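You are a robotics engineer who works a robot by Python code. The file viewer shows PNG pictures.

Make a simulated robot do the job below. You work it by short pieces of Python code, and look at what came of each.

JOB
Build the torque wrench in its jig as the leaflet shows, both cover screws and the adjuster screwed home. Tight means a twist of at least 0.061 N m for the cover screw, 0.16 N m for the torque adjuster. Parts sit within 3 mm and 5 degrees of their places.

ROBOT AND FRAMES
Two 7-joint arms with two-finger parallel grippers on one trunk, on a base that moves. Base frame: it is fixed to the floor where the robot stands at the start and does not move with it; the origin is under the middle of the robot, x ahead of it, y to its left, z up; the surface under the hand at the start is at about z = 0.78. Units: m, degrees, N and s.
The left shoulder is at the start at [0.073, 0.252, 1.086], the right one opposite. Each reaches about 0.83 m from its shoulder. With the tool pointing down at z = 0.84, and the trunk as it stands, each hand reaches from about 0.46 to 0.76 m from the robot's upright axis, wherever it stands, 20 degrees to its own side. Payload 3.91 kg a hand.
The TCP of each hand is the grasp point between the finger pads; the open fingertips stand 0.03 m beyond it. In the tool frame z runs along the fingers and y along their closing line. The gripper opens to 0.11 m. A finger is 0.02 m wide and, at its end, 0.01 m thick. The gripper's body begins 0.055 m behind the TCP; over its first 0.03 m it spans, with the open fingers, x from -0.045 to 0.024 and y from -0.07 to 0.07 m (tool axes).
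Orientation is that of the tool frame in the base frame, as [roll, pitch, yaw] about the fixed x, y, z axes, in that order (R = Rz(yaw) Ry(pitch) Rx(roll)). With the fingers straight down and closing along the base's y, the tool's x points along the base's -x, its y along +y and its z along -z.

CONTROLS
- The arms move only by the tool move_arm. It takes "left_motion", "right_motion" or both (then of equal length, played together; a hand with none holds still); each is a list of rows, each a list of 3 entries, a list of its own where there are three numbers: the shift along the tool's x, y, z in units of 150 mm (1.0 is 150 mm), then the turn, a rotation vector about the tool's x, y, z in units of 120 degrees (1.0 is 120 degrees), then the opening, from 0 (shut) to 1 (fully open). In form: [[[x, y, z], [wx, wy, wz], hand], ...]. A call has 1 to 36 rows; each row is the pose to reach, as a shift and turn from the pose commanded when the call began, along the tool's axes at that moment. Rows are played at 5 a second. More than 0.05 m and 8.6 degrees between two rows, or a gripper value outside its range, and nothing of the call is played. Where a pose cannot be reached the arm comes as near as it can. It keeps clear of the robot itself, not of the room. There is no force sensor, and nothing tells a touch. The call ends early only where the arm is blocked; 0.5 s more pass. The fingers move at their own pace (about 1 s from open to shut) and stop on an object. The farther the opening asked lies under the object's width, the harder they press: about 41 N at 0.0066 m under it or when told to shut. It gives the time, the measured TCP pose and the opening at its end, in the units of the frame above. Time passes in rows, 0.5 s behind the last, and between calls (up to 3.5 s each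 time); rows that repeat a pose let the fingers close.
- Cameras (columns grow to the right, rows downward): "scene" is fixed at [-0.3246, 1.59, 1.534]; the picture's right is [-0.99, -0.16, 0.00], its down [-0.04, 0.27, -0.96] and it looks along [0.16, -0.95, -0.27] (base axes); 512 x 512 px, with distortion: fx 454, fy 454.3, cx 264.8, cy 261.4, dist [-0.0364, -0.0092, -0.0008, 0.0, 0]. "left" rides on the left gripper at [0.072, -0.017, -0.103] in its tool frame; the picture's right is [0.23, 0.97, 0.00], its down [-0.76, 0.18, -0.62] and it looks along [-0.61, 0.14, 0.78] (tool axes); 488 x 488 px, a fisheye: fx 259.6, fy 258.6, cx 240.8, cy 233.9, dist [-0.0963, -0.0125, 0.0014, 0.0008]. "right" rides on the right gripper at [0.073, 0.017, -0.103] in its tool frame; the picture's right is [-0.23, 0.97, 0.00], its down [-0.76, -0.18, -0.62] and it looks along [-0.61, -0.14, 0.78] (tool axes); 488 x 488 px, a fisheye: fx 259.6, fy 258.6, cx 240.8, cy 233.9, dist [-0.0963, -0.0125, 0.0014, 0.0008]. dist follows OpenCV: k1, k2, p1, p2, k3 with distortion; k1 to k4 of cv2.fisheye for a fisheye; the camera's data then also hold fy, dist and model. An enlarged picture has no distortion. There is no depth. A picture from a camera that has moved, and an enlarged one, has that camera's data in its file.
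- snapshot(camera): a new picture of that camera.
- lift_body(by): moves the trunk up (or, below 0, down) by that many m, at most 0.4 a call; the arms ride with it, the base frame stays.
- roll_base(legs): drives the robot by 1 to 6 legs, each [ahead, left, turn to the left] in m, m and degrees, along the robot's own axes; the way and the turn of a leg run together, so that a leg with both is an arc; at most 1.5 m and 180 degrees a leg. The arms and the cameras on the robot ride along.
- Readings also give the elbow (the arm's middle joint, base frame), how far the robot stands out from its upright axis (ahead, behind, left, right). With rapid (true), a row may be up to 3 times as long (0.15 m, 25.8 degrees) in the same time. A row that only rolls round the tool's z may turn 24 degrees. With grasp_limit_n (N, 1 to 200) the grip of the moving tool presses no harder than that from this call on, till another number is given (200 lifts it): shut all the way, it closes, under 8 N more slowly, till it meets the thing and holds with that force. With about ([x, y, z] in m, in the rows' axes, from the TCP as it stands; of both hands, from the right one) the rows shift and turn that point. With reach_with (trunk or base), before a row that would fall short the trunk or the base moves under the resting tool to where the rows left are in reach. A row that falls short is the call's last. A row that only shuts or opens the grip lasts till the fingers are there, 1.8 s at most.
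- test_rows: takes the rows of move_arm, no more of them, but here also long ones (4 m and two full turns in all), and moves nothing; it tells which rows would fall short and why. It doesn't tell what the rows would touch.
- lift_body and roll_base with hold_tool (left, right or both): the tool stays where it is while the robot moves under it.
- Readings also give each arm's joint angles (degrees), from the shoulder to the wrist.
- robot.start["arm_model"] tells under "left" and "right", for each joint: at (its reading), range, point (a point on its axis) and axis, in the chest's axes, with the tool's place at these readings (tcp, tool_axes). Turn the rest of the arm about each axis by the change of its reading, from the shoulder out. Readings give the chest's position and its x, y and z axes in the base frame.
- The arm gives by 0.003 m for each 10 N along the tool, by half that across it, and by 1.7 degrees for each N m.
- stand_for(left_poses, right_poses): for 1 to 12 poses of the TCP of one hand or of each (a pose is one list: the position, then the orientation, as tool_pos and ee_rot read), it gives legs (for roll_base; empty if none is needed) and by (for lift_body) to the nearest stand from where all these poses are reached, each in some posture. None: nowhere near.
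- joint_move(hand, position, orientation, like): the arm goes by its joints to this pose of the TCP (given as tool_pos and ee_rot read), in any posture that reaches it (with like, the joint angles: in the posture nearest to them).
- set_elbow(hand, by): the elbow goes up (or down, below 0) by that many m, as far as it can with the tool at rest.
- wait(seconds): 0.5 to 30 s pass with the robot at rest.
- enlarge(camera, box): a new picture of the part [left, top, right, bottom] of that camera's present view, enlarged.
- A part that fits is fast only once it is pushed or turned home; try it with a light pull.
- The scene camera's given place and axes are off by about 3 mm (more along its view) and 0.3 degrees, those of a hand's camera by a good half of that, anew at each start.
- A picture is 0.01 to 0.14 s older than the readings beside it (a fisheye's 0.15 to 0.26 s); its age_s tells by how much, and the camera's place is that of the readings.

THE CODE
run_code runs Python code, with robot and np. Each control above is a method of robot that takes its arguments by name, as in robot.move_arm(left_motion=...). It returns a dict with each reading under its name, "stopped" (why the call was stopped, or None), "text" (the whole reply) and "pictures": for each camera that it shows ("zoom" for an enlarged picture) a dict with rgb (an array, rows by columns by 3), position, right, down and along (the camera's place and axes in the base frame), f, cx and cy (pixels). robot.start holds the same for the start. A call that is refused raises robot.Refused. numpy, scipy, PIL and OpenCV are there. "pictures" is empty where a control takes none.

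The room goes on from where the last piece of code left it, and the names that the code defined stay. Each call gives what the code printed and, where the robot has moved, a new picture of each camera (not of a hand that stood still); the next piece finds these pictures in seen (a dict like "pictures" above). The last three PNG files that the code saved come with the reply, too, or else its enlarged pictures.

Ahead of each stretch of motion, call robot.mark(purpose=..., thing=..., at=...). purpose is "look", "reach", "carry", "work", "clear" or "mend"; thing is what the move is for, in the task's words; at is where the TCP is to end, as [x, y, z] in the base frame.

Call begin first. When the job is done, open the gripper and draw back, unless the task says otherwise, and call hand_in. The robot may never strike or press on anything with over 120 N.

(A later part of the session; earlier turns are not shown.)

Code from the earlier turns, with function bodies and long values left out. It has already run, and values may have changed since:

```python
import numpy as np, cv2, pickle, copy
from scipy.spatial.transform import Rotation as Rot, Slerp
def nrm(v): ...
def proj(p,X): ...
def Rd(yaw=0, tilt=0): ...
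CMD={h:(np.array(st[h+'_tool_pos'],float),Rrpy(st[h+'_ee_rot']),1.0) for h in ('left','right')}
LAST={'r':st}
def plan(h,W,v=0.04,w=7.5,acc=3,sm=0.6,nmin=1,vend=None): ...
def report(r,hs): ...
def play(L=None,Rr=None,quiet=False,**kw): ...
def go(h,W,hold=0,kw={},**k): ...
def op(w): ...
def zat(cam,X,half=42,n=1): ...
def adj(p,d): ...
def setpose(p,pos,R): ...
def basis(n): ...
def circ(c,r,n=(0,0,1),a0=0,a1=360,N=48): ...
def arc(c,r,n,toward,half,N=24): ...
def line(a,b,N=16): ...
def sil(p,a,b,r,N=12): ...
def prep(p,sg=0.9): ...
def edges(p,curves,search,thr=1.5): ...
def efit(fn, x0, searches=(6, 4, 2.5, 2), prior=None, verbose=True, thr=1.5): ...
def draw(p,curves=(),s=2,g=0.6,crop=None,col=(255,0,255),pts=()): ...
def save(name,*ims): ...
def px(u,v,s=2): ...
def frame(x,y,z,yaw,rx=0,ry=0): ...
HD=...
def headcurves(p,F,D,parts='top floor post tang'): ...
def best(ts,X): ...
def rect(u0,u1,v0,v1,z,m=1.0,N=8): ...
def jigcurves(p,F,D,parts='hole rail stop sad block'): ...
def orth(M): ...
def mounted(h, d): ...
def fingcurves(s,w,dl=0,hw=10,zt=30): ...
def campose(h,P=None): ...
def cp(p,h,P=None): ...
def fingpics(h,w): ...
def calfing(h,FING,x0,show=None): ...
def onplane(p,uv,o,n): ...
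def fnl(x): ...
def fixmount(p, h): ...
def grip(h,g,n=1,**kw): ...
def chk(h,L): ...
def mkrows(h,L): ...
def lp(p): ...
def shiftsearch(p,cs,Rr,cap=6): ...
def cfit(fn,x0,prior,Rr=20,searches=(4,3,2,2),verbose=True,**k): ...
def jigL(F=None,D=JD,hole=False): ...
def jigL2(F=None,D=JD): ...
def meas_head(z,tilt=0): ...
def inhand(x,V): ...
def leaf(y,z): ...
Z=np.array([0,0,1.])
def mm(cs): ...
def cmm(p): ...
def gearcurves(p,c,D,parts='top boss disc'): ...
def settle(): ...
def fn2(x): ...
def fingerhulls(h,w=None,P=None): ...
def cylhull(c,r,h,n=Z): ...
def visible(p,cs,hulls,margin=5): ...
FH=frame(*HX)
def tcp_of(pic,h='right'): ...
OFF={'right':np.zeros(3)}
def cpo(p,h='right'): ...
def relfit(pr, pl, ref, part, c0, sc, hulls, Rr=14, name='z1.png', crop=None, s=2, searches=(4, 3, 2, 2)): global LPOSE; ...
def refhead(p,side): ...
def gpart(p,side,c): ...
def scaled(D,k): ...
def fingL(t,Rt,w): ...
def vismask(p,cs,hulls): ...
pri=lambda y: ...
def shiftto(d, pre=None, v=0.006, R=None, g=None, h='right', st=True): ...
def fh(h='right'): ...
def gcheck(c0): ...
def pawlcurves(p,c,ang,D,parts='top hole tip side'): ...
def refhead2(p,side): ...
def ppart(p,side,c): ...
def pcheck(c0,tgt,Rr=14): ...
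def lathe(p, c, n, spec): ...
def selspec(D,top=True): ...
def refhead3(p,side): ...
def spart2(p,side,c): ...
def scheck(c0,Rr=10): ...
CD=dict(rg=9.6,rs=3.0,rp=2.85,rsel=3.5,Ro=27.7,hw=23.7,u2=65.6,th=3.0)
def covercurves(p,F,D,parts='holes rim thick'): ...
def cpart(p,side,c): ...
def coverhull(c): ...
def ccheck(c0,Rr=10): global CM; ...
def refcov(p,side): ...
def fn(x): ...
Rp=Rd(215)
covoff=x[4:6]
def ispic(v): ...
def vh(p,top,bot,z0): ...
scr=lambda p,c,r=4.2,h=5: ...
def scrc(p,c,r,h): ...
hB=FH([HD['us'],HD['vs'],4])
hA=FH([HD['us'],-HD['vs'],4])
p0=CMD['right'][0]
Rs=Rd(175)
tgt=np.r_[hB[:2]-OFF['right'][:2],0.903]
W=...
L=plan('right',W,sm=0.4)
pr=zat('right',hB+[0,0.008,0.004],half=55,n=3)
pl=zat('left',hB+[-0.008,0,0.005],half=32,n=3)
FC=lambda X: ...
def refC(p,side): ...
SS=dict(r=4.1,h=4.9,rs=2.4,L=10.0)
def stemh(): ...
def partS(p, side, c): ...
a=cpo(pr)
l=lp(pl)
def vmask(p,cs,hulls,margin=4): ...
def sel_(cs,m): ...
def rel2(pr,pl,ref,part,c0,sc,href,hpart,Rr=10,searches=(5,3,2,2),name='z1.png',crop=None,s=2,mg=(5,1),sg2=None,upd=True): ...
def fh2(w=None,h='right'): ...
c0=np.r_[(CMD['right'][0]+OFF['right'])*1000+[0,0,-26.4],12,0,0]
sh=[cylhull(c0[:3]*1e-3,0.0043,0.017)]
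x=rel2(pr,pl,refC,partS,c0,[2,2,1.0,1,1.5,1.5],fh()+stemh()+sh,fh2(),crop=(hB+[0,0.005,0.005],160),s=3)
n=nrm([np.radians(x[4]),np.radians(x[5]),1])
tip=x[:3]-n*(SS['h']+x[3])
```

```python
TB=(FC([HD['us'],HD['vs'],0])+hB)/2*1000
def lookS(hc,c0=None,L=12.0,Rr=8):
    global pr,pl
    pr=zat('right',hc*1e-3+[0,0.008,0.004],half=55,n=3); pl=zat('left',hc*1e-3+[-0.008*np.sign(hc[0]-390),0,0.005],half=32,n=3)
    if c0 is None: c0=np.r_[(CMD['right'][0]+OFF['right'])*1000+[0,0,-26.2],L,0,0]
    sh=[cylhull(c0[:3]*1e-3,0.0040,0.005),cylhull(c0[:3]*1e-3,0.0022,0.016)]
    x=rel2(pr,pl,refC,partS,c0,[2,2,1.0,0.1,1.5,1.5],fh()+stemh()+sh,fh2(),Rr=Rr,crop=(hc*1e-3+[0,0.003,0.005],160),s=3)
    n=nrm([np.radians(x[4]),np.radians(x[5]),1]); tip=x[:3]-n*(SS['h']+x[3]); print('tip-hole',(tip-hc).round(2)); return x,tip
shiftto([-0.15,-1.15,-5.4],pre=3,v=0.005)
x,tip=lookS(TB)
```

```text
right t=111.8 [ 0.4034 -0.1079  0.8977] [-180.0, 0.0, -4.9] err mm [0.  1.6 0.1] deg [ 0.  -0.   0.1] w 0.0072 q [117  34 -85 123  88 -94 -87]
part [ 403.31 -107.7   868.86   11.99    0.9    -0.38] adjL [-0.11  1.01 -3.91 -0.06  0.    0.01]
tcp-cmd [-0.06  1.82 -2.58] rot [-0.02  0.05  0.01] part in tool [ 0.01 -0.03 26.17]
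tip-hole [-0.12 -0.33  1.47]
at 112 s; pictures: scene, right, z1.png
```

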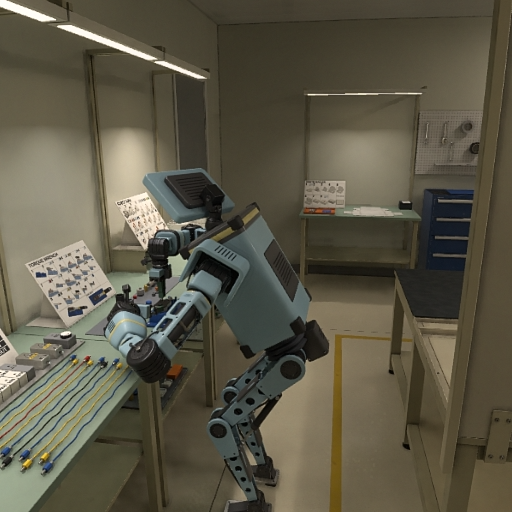

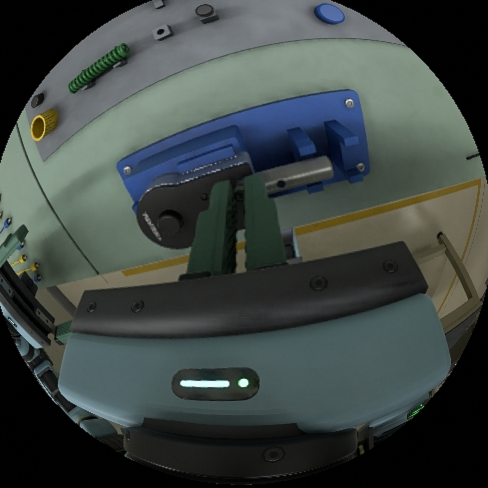

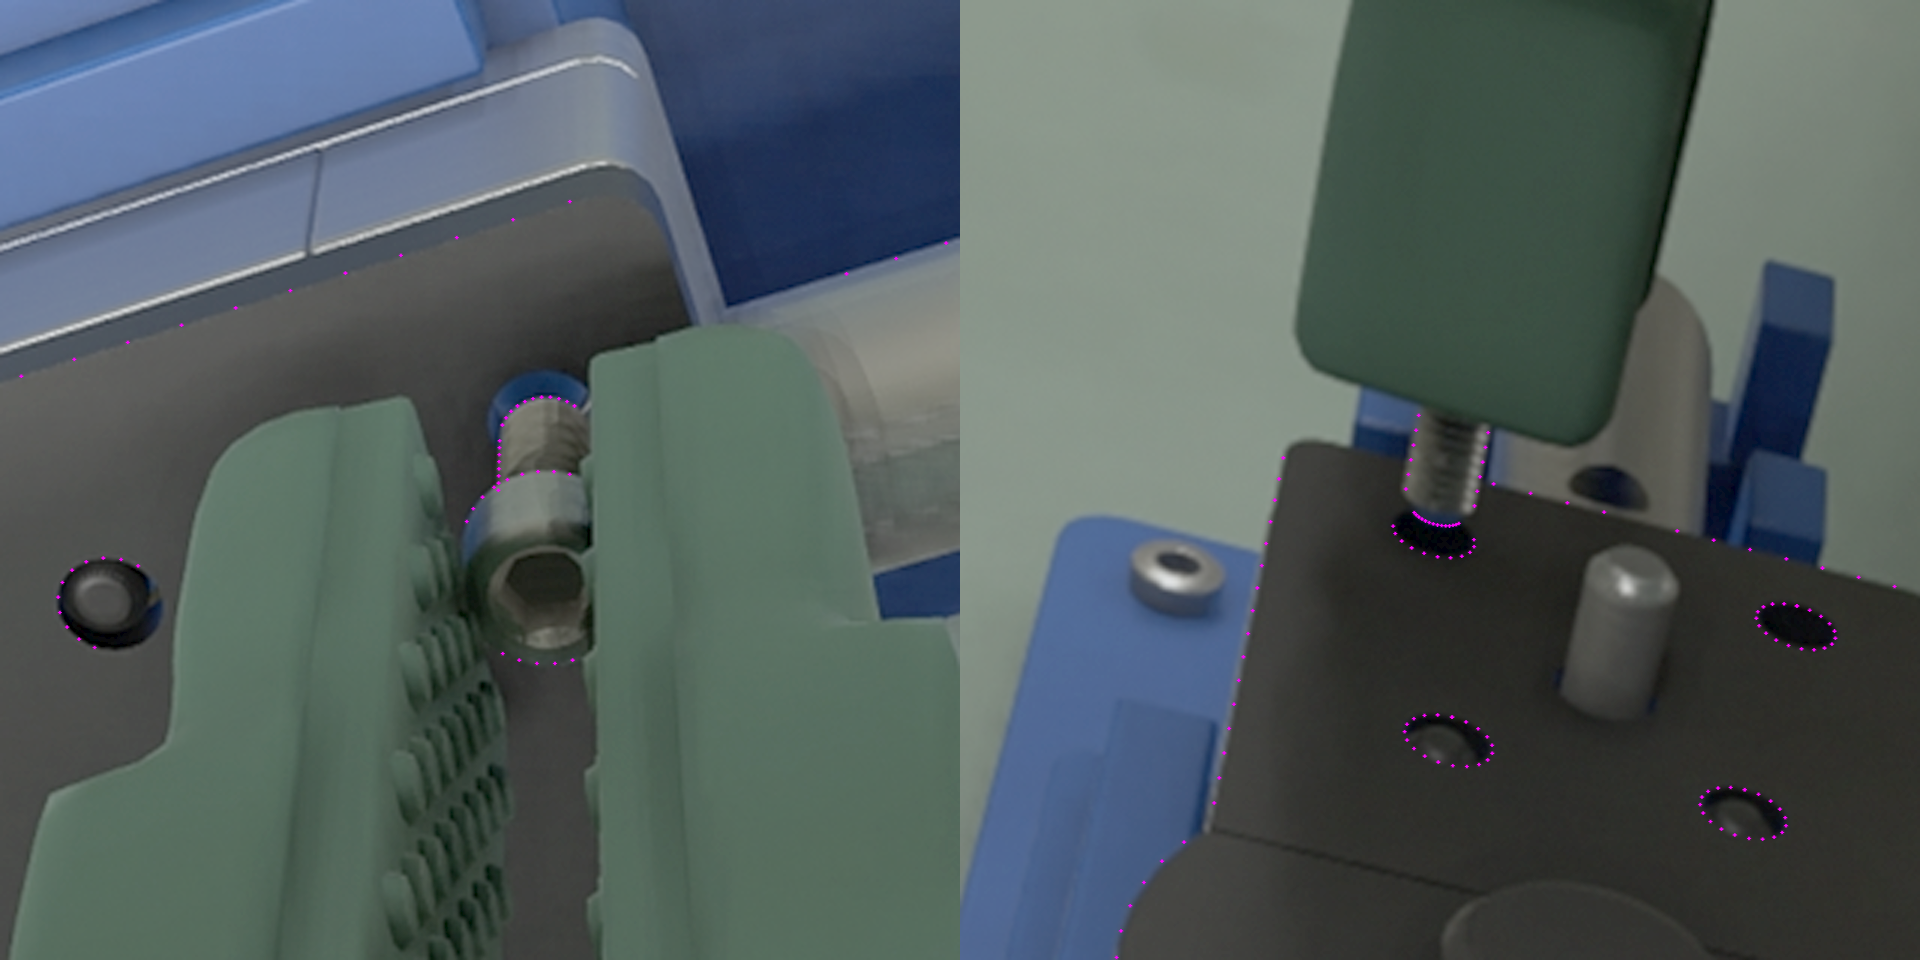

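```python
def partS(p,side,c):
    n=nrm([np.radians(c[4]),np.radians(c[5]),1]); d=SS['h']+c[3]; dv=min(d,SS['vis'])
    if side=='right':
        cs=lathe(p,c[:3],n,[('far',0.4,SS['r'],80),('near',SS['h']-0.3,SS['r'],70)])
        if dv>=d: cs+=lathe(p,c[:3],n,[('near',d-0.7,SS['rs'],70)])
        if dv>SS['h']+8: cs+=lathe(p,c[:3],n,[('sil',SS['h']+5.5,SS['rs'],dv-1)])
    else:
        cs=[]
        if dv>SS['h']+4: cs=lathe(p,c[:3],n,[('sil',SS['h']+1,SS['rs'],dv-1)])
        if dv>=d: cs+=lathe(p,c[:3],n,[('near',d,SS['rs']-0.6,60)])
    return cs
def lookS(hc,c0=None,L=12.0,Rr=8):
    global pr,pl
    pr=zat('right',hc*1e-3+[0,0.008,0.004],half=55,n=3); pl=zat('left',hc*1e-3+[-0.008*np.sign(hc[0]-390),0,0.005],half=32,n=3)
    if c0 is None: c0=np.r_[(CMD['right'][0]+OFF['right'])*1000+[0,0,-26.2],L,0,0]
    SS['vis']=c0[2]-850.5
    sh=[cylhull(c0[:3]*1e-3,0.0040,0.005),cylhull(c0[:3]*1e-3,0.0022,min(0.016,SS['vis']*1e-3))]
    x=rel2(pr,pl,refC,partS,c0,[2,2,1.0,0.1,1.5,1.5],fh()+stemh()+sh,fh2(),Rr=Rr,crop=(hc*1e-3+[0,0.003,0.005],160),s=3)
    n=nrm([np.radians(x[4]),np.radians(x[5]),1]); tip=x[:3]-n*(SS['h']+x[3]); print('tip-hole',(tip-hc).round(2),'tcp',((CMD['right'][0]+OFF['right'])*1000-hc).round(2)); return x,tip
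robot.mark(purpose='work',thing='cover screw',at=list(CMD['right'][0]+[0,0,-0.007]))
shiftto([0.05,0.25,-7.0],pre=1.0,v=0.003)
x,tip=lookS(TB)
```

```text
right t=113.4 [ 0.4018 -0.1095  0.8894] [-180.0, 0.0, -4.9] err mm [-1.6 -0.2 -1.2] deg [ 0.  -0.   0.1] w 0.0072 q [116  34 -86 123  87 -94 -87]
part [ 403.13 -107.62  862.28   12.      0.08   -0.02] adjL [-0.1   0.97 -3.89 -0.06 -0.    0.01]
tcp-cmd [-0.41  1.66 -2.53] rot [-0.03  0.04 -0.04] part in tool [ 0.14 -0.02 25.79]
tip-hole [-0.05 -0.36 -5.12] tcp [-0.15 -0.37 37.57]
at 114 s; pictures: scene, right, z1.png
```

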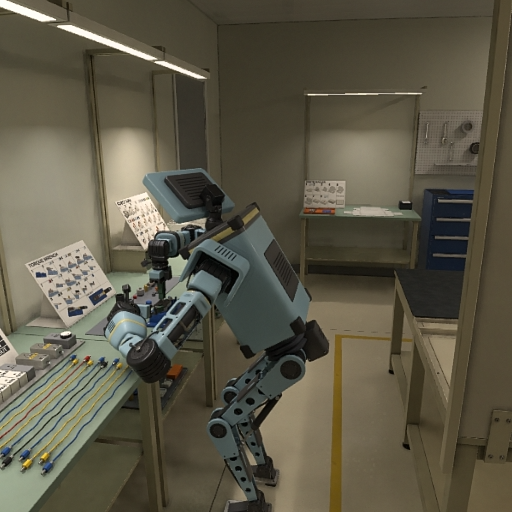

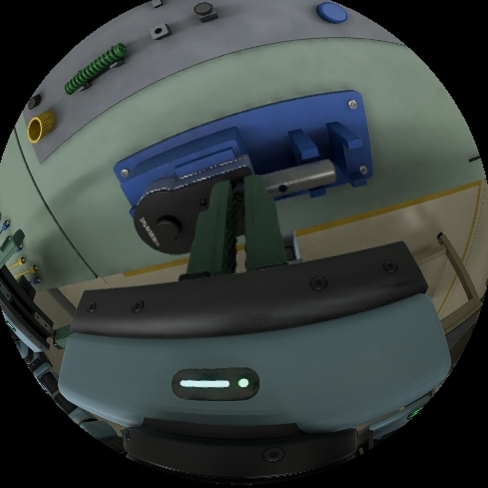

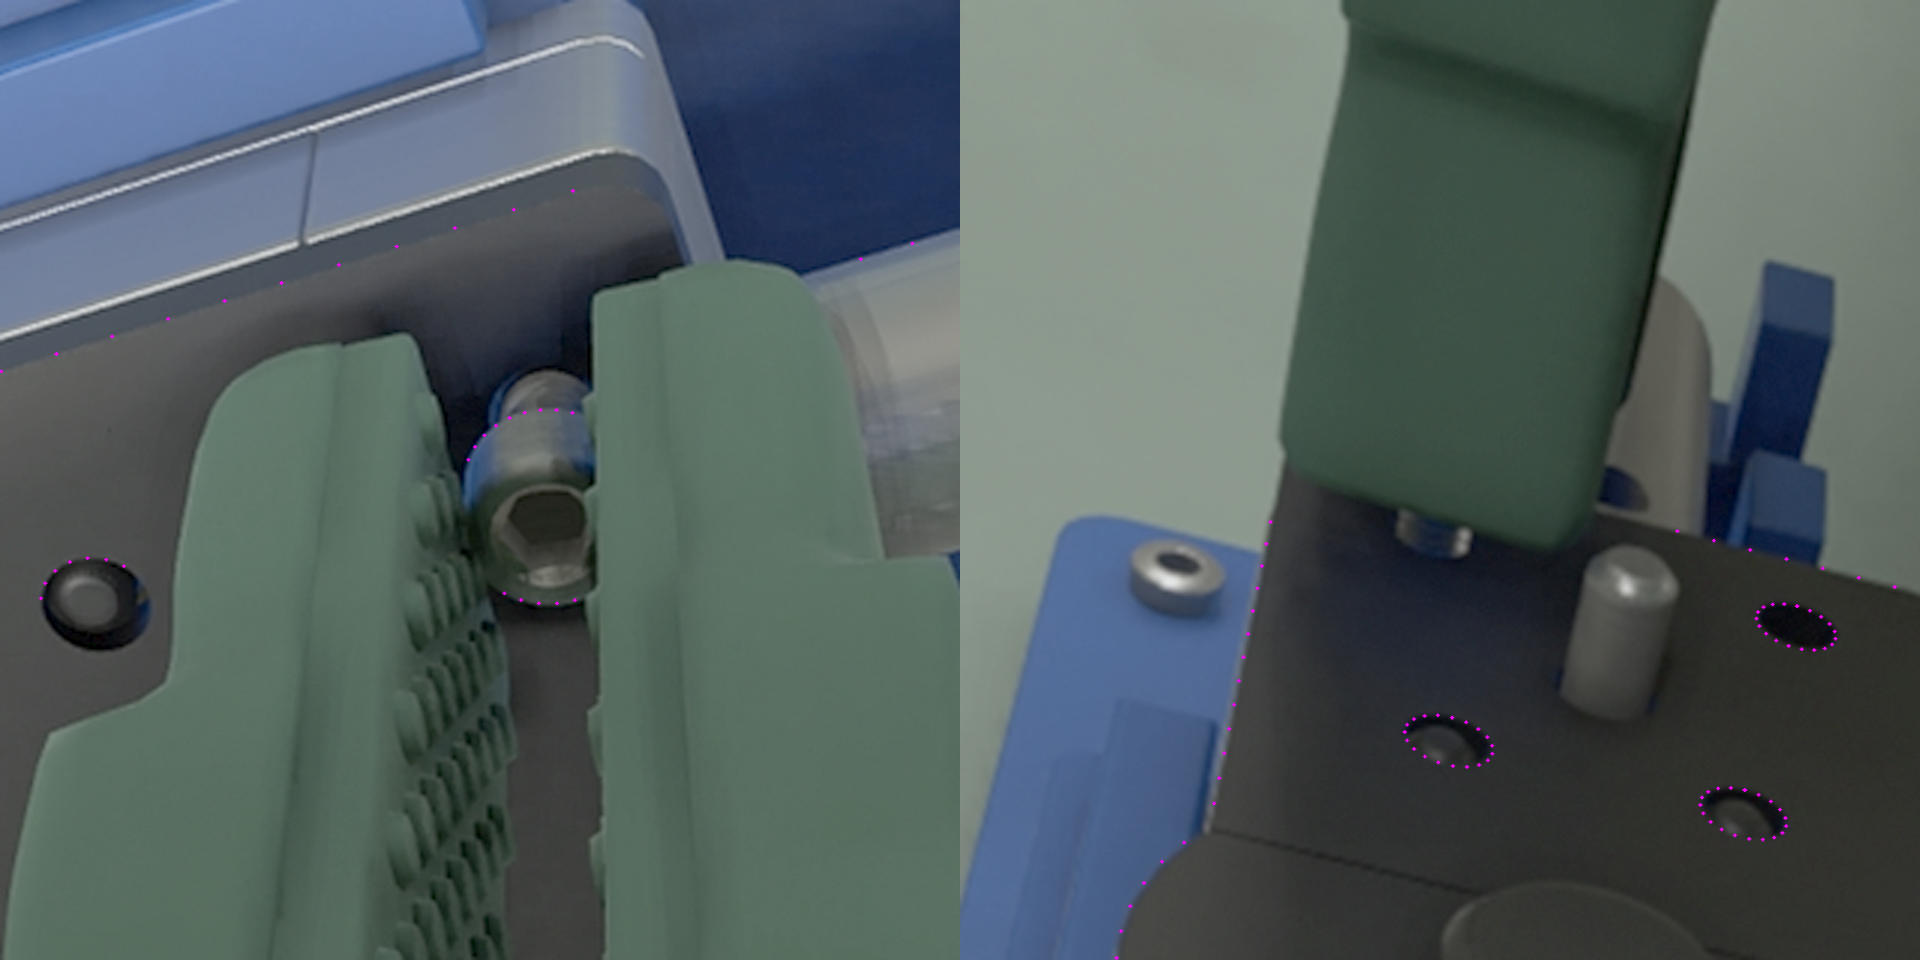

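```python
shiftto([0.05,0.15,-3.0],v=0.002)
x,tip=lookS(TB)
```

```text
right t=114.6 [ 0.4035 -0.1078  0.8888] [-180.0, 0.0, -4.9] err mm [0.  1.3 1.2] deg [ 0.  -0.   0.1] w 0.0072 q [116  34 -86 123  87 -94 -87]
part [ 402.13 -106.65  859.47   12.      0.1    -0.03] adjL [ 0.09  1.2  -4.21 -0.08  0.01  0.02]
tcp-cmd [-2.02  2.71 -3.54] rot [0.05 0.02 0.05] part in tool [ 0.7   0.19 24.59]
tip-hole [-1.06  0.61 -7.93] tcp [-1.71  0.83 33.56]
at 115 s; pictures: scene, z1.png
```

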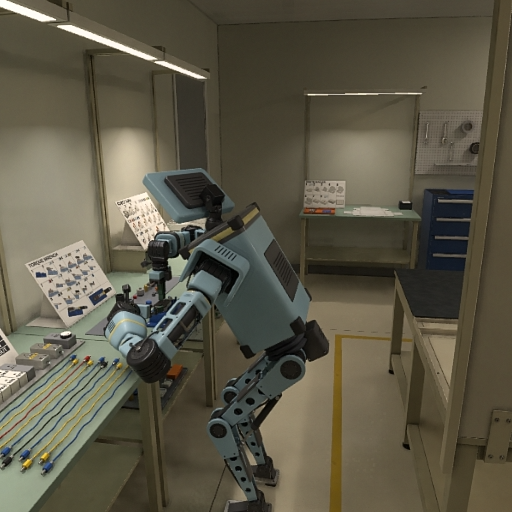

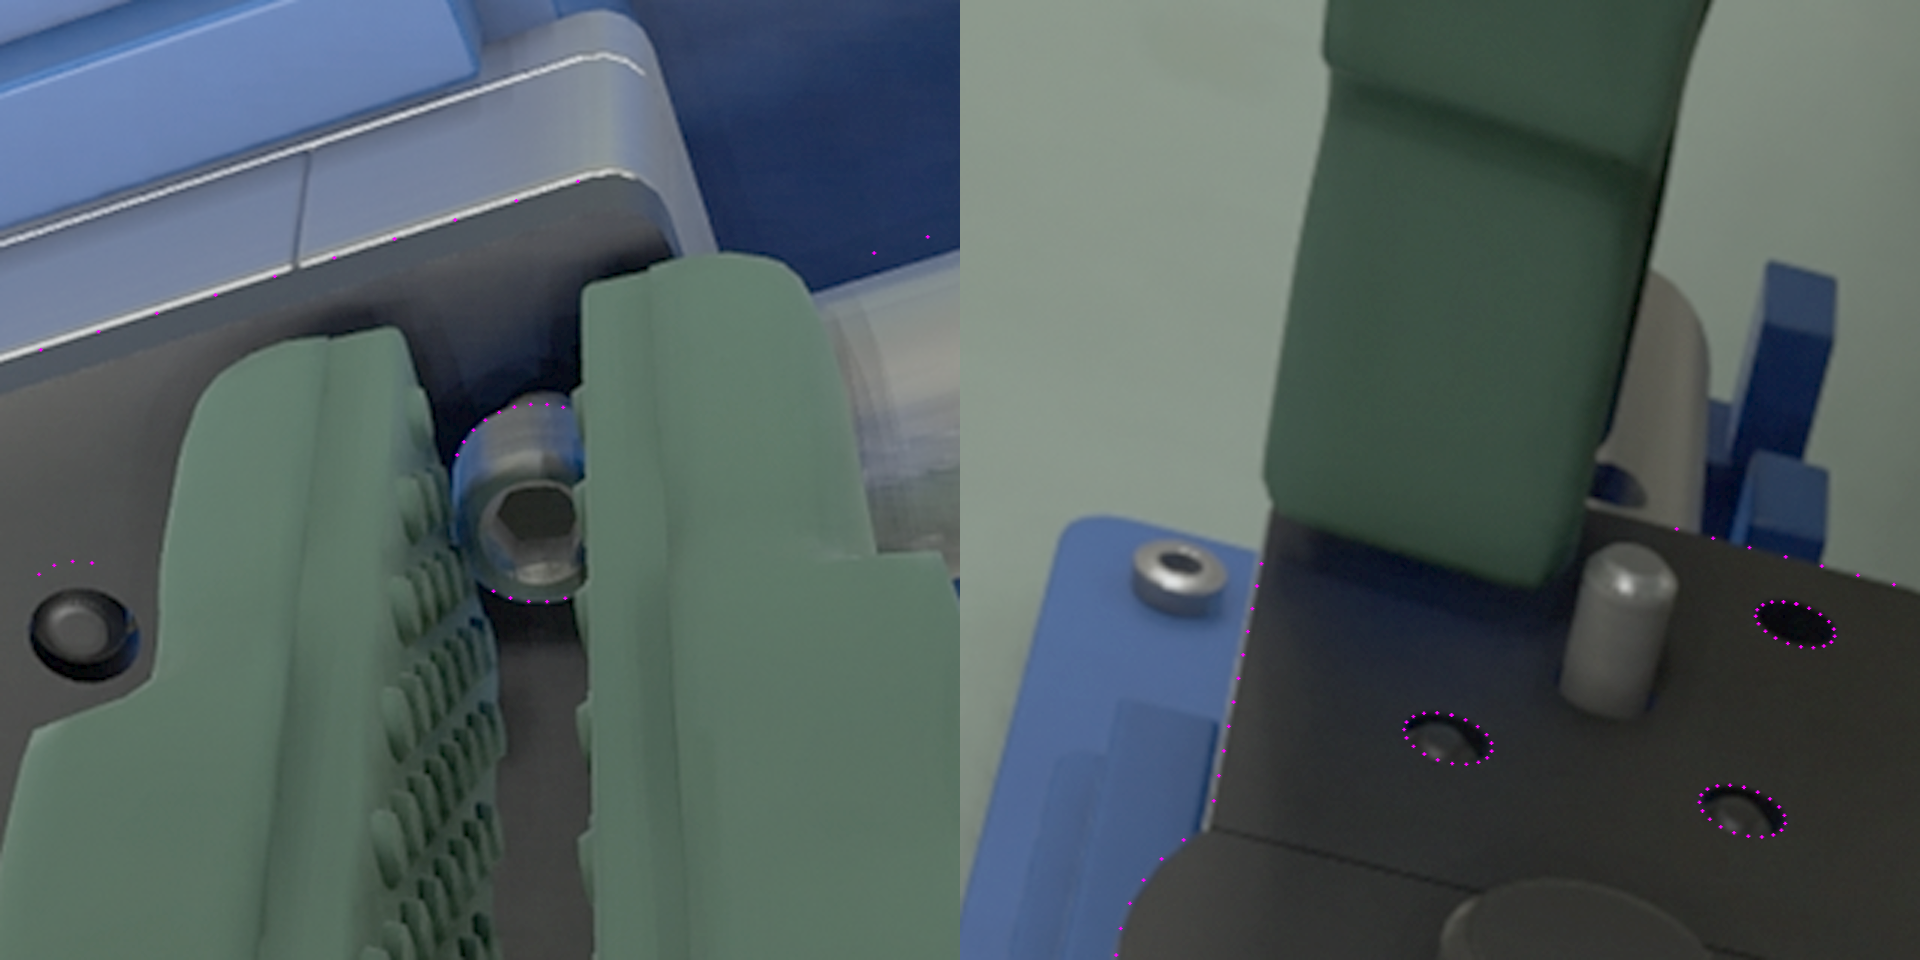

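```python
OFF['right']=np.array([-0.2,1.7,-2.5])*1e-3
def refC2(p,side):
    cs=covercurves(p,FC,CD,'holes rim')
    if side=='right': cs=cs+headcurves(p,FH,HD,'tang')
    return cs
def fitin(hc,show=True,searches=(4,3,2,2),dz=0):
    # screw stands in the hole: only the hand's height and small offsets are free
    a0=cpo(pr); prep(pr); a0['_g']=pr['_g']; t0=(CMD['right'][0]+OFF['right'])*1000
    c=np.r_[hc[:2],t0[2]-26.2]
    hl=fh2()+stemh()+[cylhull(c*1e-3,0.0042,(c[2]-850.5)*1e-3)]+EXTRA
    rR=sel_(refC(a0,'right'),vmask(a0,refC(a0,'right'),hl,5))
    def cam(x):
        q=dict(a0); q['position']=a0['position']+np.array(x[:3])*1e-3; return adj(q,np.r_[0,0,0,x[3:6]])
    x0=np.array([0,0,dz,0,0,0.]); sg=np.array([.4,.4,1.5,.05,.05,.1])
    x=efit(lambda x:[(cam(x),rR)],x0,searches=searches,prior=lambda y:(y-x0)/sg,verbose=False)
    t,Rt=tcp_of(cam(x)); print('tcp-cmd',((t-CMD['right'][0])*1000).round(2),'tcp-hole',(t*1000-hc).round(2),'rot',x[3:].round(2))
    if show: save('z1.png',draw(cam(x),rR,s=3,crop=(hc*1e-3+[0,0.003,0.005],200)),draw(lp(pl),s=3,crop=(hc*1e-3+[0,0.003,0.005],120)))
    return t*1000-hc,cam(x)
EXTRA=[]
d,a=fitin(TB)
```

```text
tcp-cmd [-0.05  1.84 -2.44] tcp-hole [ 0.27 -0.04 34.66] rot [-0.   -0.01  0.06]
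at 115 s; pictures: z1.png
```

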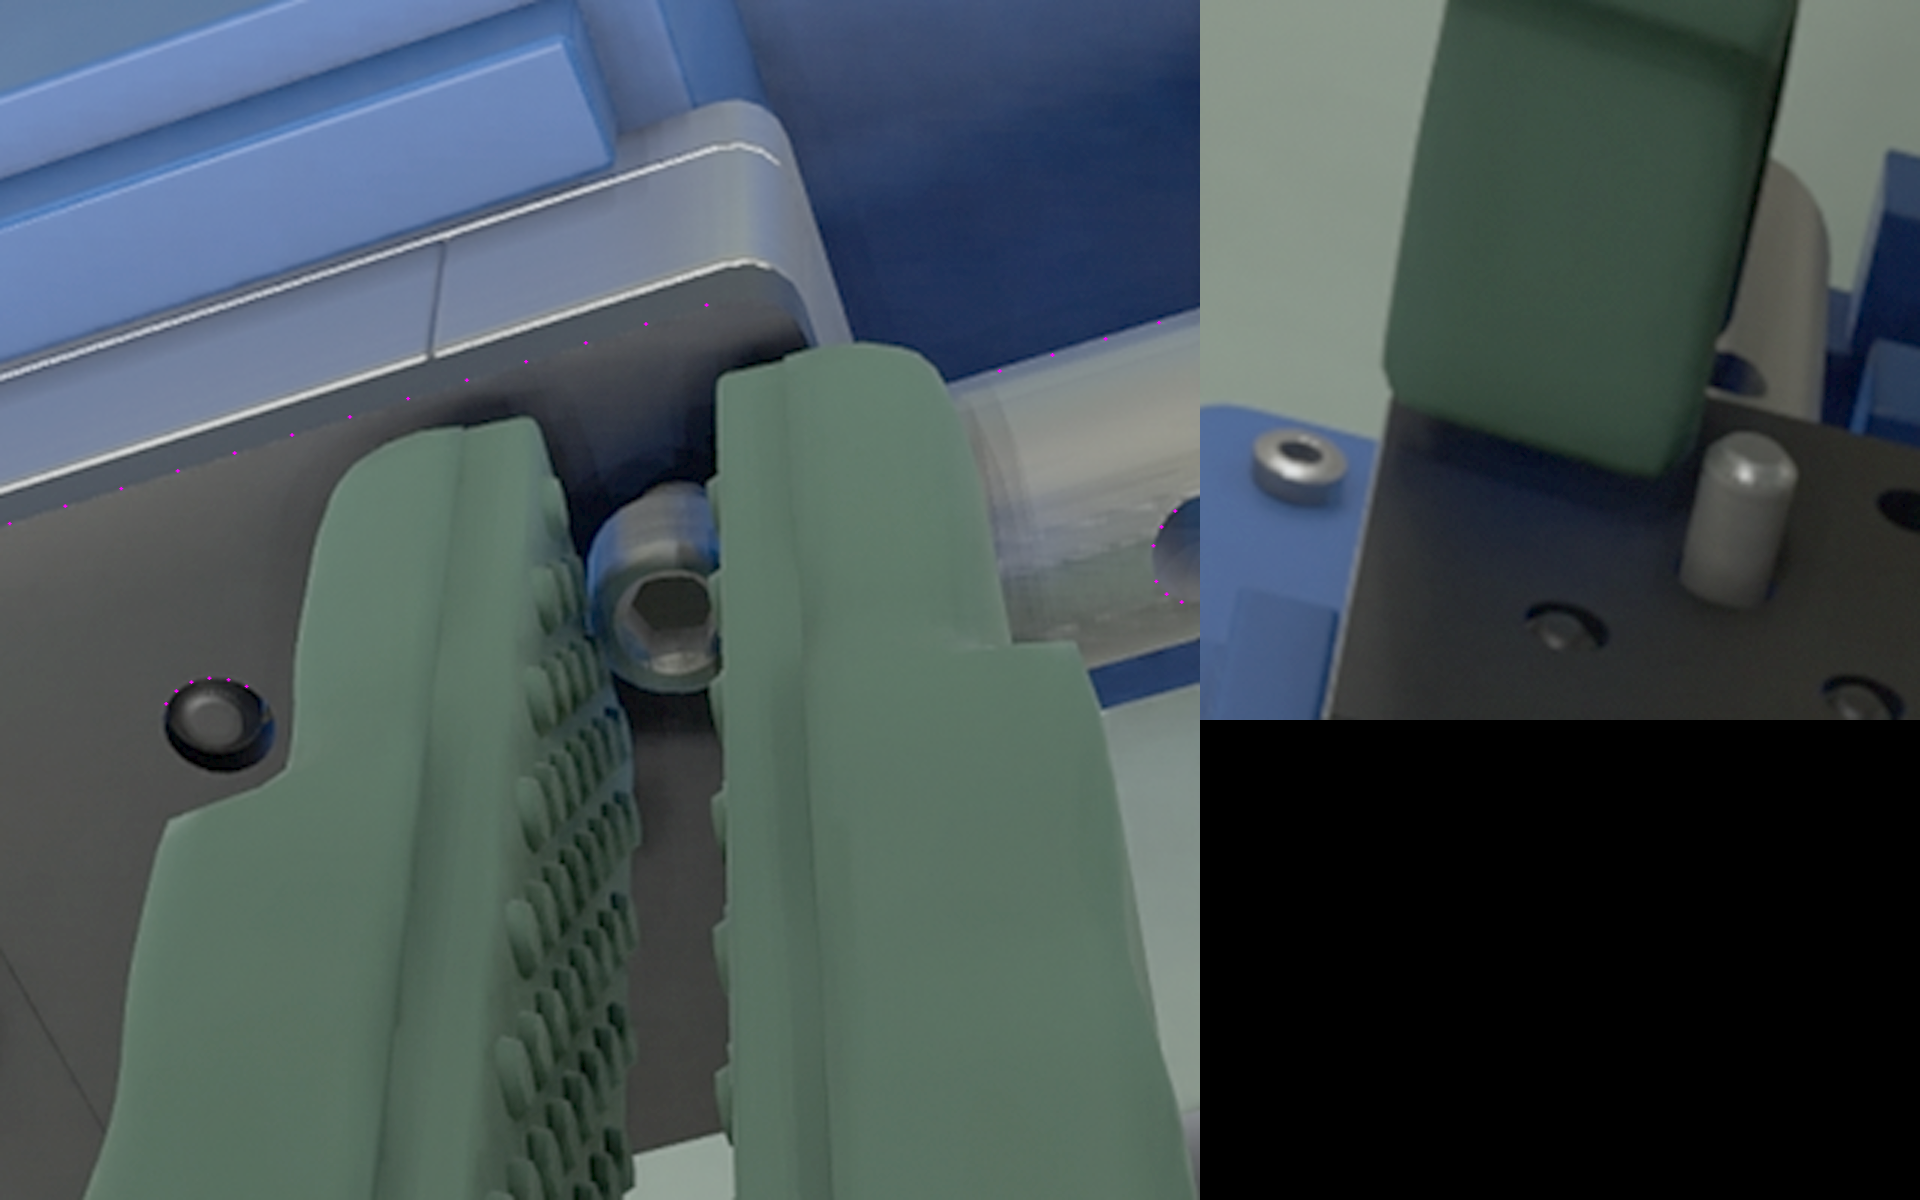

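```python
OFF['right']=np.array([-0.15,1.8,-2.45])*1e-3
def snapS(hc):
    global pr,pl
    pr=zat('right',hc*1e-3+[0,0.008,0.004],half=55,n=3); pl=zat('left',hc*1e-3+[-0.008*np.sign(hc[0]-390),0,0.005],half=32,n=3)
shiftto([-0.1,0.0,-2.6],v=0.002)
snapS(TB); d,a=fitin(TB,dz=0.5)
```

```text
right t=115.8 [ 0.4034 -0.1078  0.8888] [-180.0, -0.3, -4.9] err mm [0.  1.3 3.8] deg [-0.03 -0.3   0.1 ] w 0.0068 q [116  34 -86 123  87 -94 -87]
tcp-cmd [-0.16  1.84 -0.23] tcp-hole [ 0.06 -0.04 34.27] rot [-0.01 -0.    0.08]
at 116 s; pictures: scene, z1.png
```

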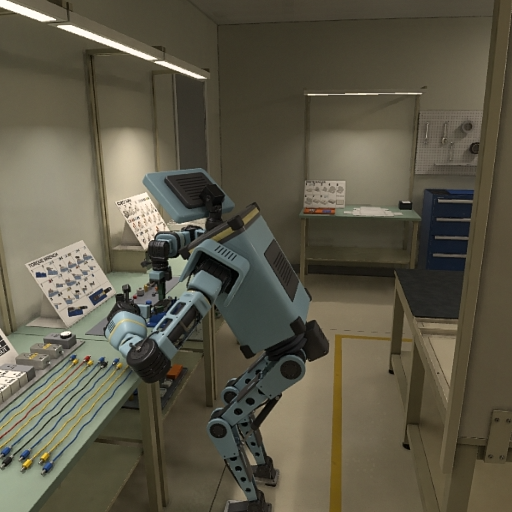

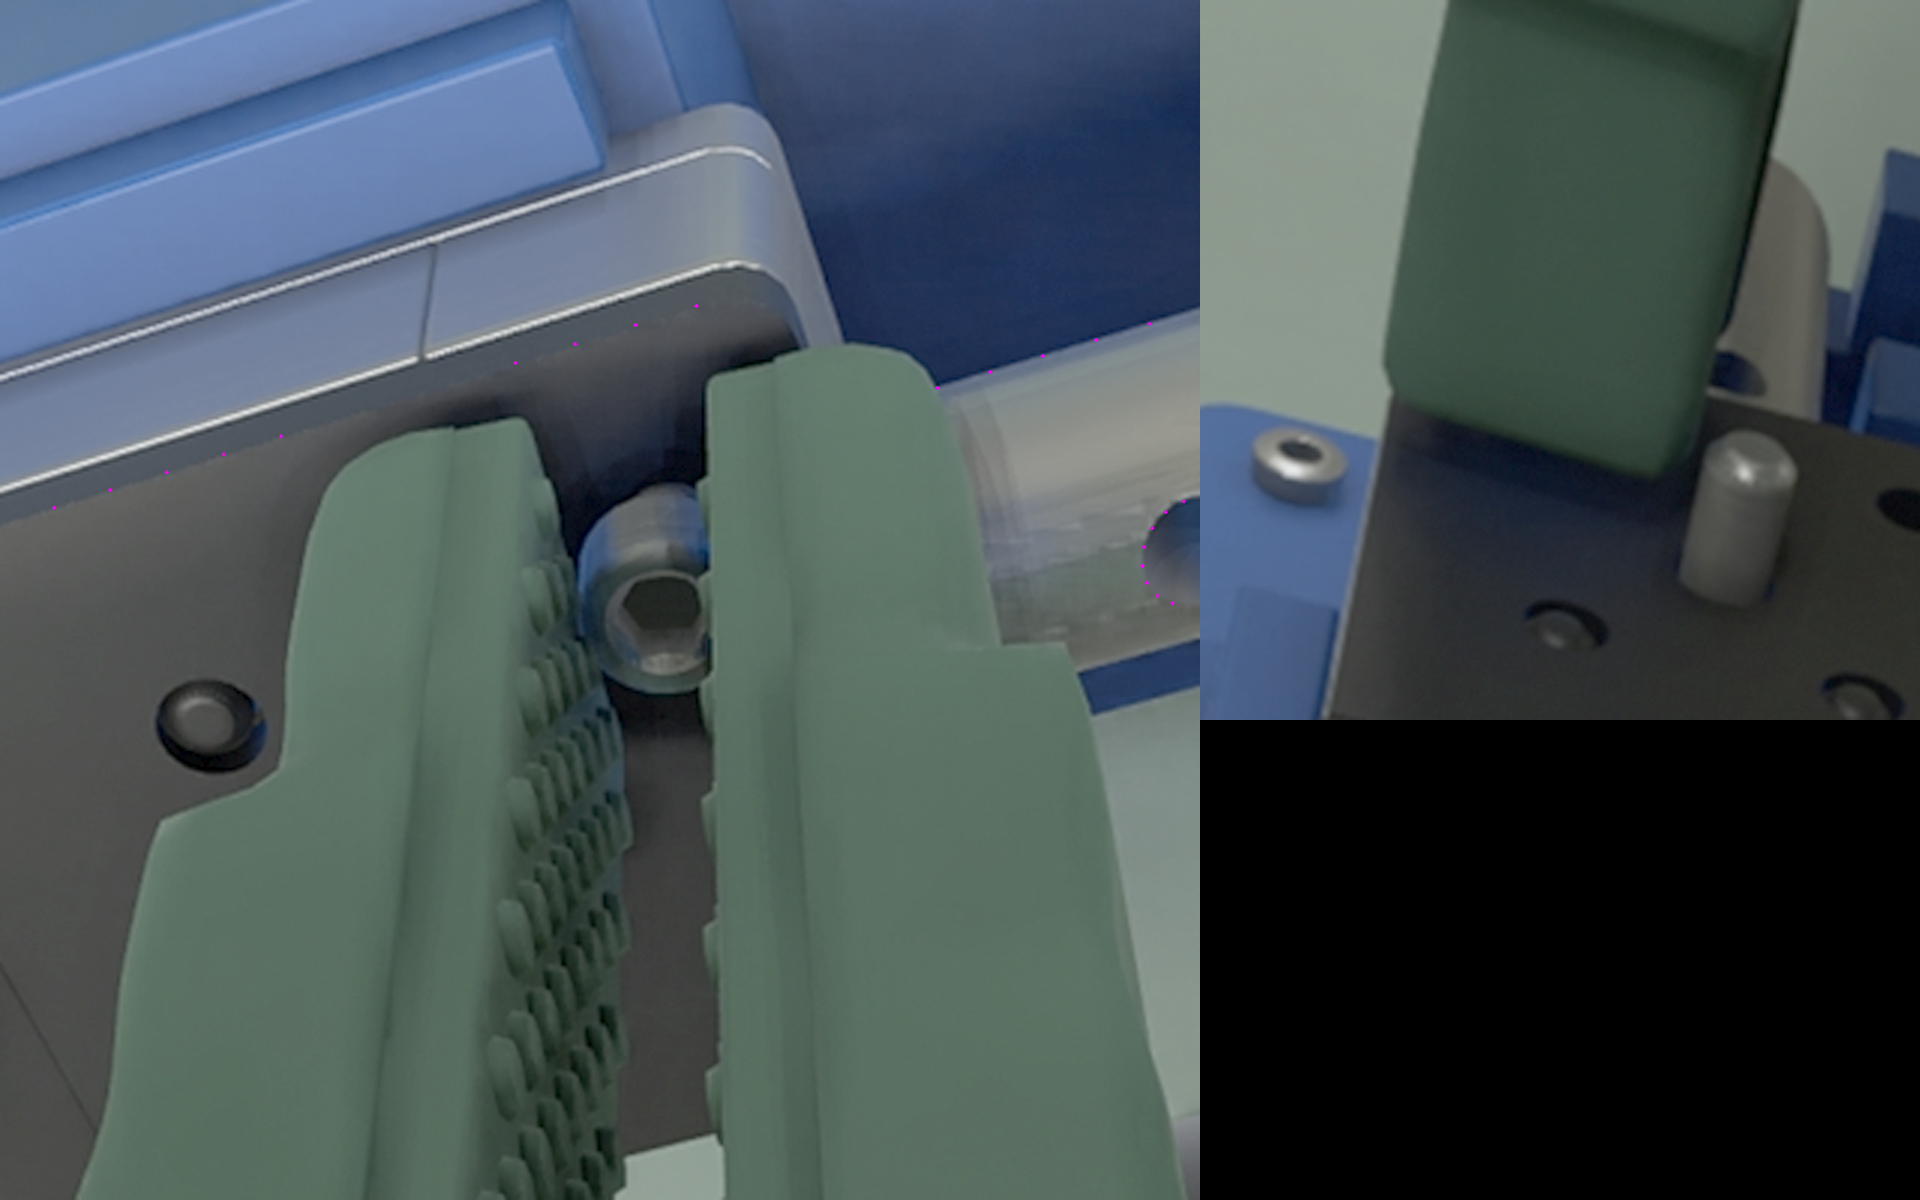

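```python
def rollrows(p,y0,y1,g,n=None):
    n=n or int(np.ceil(abs(y1-y0)/23.0)); return [(p,Rd(y),g) for y in np.linspace(y0,y1,n+1)[1:]]
p=CMD['right'][0]
robot.mark(purpose='work',thing='cover screw',at=list(p))
play(None,rollrows(p,175,86,0,5)); settle()
snapS(TB); d,a=fitin(TB,dz=2,show=False)
save('z1.png',draw(a,s=3,crop=(TB*1e-3+[0,0.0,0.005],150)),draw(lp(pl),s=5,crop=(TB*1e-3+[0,0.0,0.005],90)))
```

```text
right t=117.8 [ 0.4034 -0.1077  0.8885] [-179.7, -0.1, -94.2] err mm [0.  1.4 3.5] deg [-0.12 -0.29 -0.2 ] w 0.0072 q [114  34 -84 123  86 -95   2]
tcp-cmd [ 0.09  1.93 -0.04] tcp-hole [ 0.3   0.05 34.46] rot [-0.   -0.02  0.09]
at 118 s; pictures: scene, right, z1.png
```

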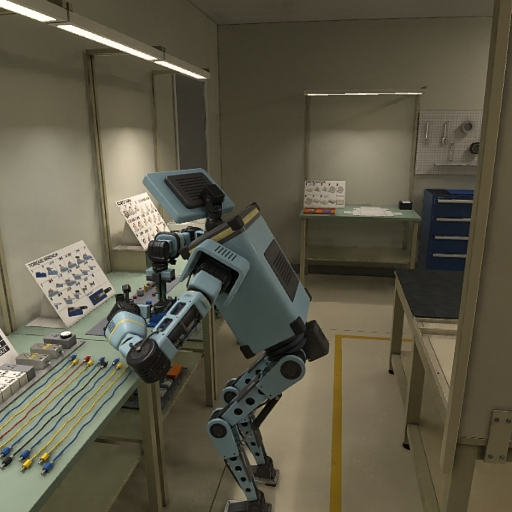

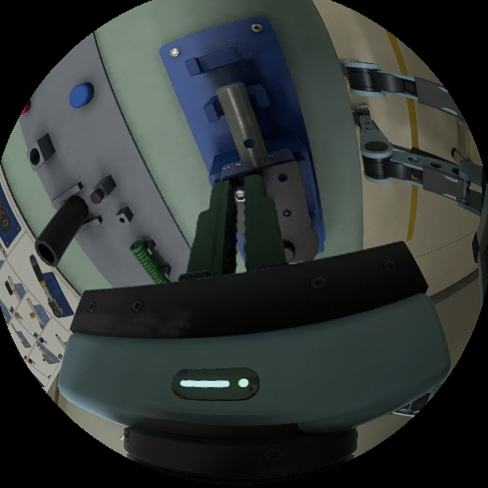

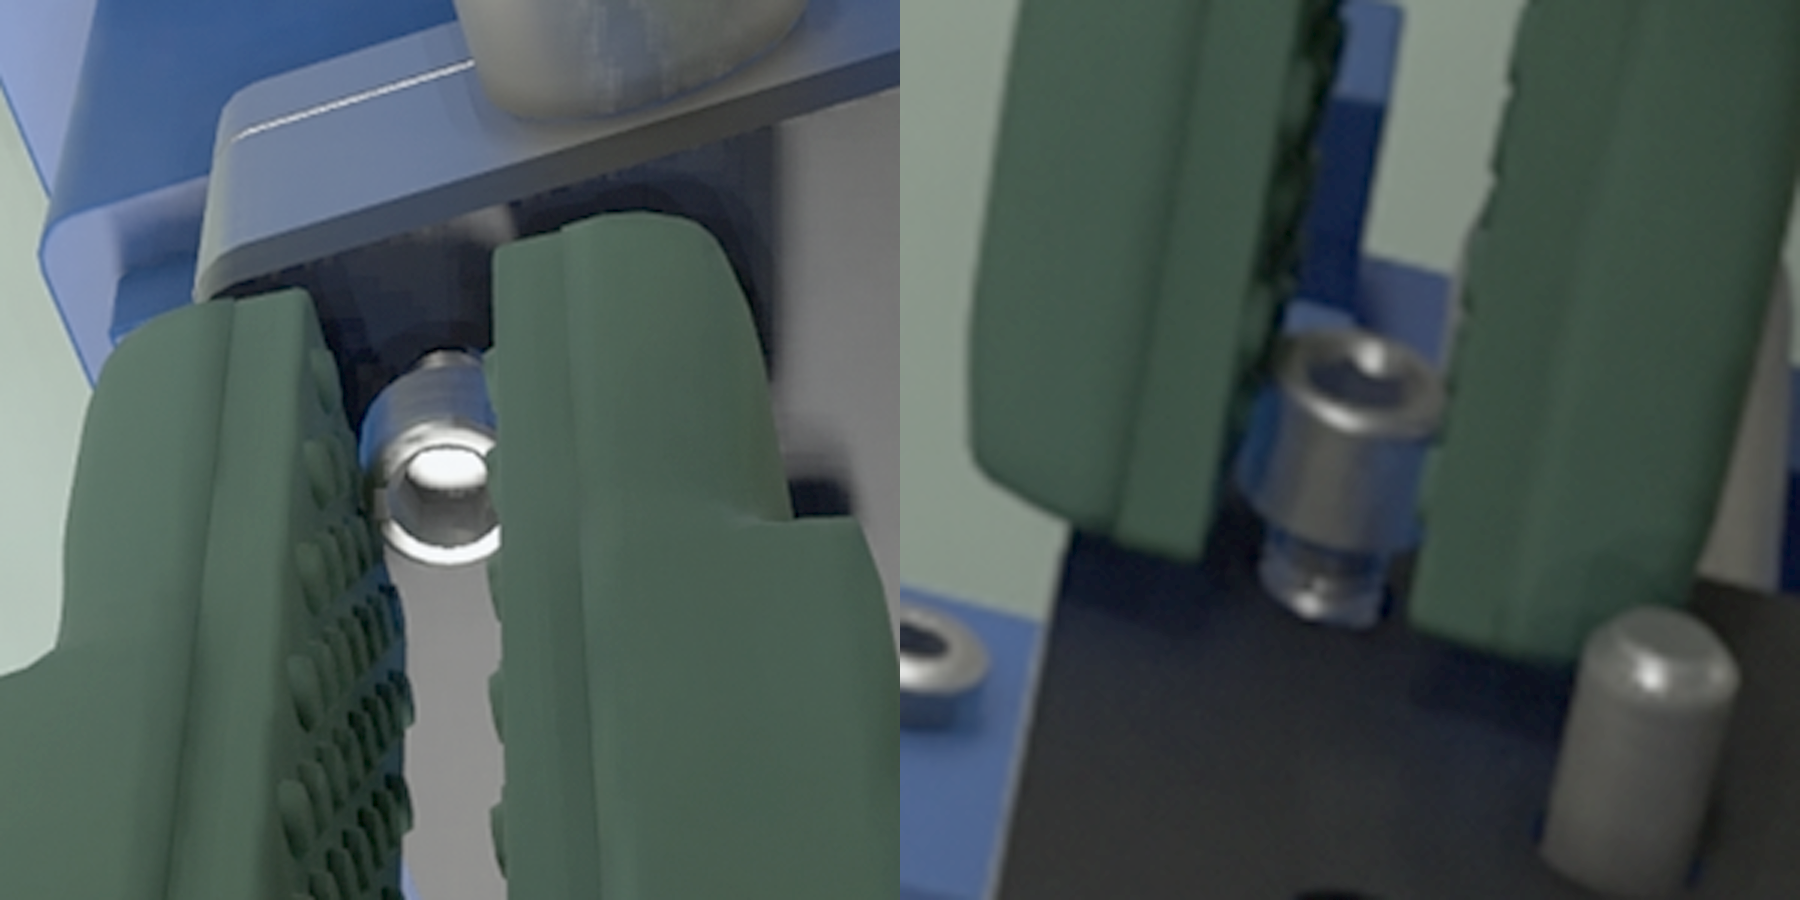

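```python
def scrh(plx,hc,z0,show=None):
    # height of the screw head's top over the cover, from the left camera
    l0=lp(plx); prep(plx); l0['_g']=plx['_g']
    hl=fh2()+stemh()+EXTRA+[cylhull(np.r_[hc[:2],850.5+z0]*1e-3,0.0045,z0*1e-3)]
    rL=sel_(refC(l0,'left'),vmask(l0,refC(l0,'left'),hl,5))
    def S(p,c): return lathe(p,[c[0],c[1],850.5+c[2]],Z,[('far',0.25,SS['r']-0.15,50),('near',SS['h']-0.2,SS['r']-0.1,50)])
    def fn(x):
        l=adj(l0,x[3:]); return [(l,rL),(l,S(l,x[:3]))]
    x0=np.r_[hc[0],hc[1],z0,-0.1,1.0,-3.9,-0.06,0,0.01]; sg=np.array([.3,.01,1,.5,.5,.1,.01,.01,.05])
    x=efit(fn,x0,searches=(3,2,1.5),prior=lambda y:(y-x0)/sg,verbose=False)
    l=adj(l0,x[3:]); im=draw(l,rL+S(l,x[:3]),s=5,crop=(hc*1e-3+[0,0.0,0.005],90))
    print('head top %.2f  x %.2f'%(x[2],x[0]-hc[0]),x[3:].round(2)); return x[2],im
h0,im0=scrh(pl,TB,8.3); plB0=pl
def strokes(p,n,y0,y1,wo=0.0125,first_open=True,dz=0,**kw):
    L=[]; p=np.array(p,float)
    for i in range(n):
        pc=CMD['right'][0] if i==0 else p
        if i>0 or first_open:
            L+=[(pc,Rd(y1),op(wo))]
            if i==0 and np.linalg.norm(p-pc)>1e-5: L+=[(p,Rd(y1),op(wo))]
            L+=rollrows(p,y1,y0,op(wo))+[(p,Rd(y0),op(wo))]
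        L+=[(p,Rd(y0),0)]+rollrows(p,y0,y1,0)+[(p,Rd(y1),0)]
    return L
p=CMD['right'][0]
L=strokes(p,1,175,86); print(len(L))
play(None,L[:-1]); settle()
snapS(TB); d,a=fitin(TB,dz=0,show=False); h1,im1=scrh(pl,TB,h0-0.2)
save('z1.png',im0,im1)
```

```text
head top 8.43  x 0.24 [ 0.21  1.1  -3.93 -0.06  0.    0.03]
12
right t=121.6 [ 0.404  -0.1094  0.8845] [179.9, 0.2, -94.4] err mm [ 0.6 -0.3 -0.5] deg [ 0.21  0.09 -0.4 ] w 0.007 q [114  34 -84 123  86 -94   2]
tcp-cmd [ 0.07  1.82 -3.11] tcp-hole [ 0.29 -0.06 31.39] rot [-0.   -0.02  0.09]
head top 8.26  x 0.25 [ 0.06  1.13 -3.92 -0.06  0.    0.02]
at 122 s; pictures: scene, right, z1.png
```

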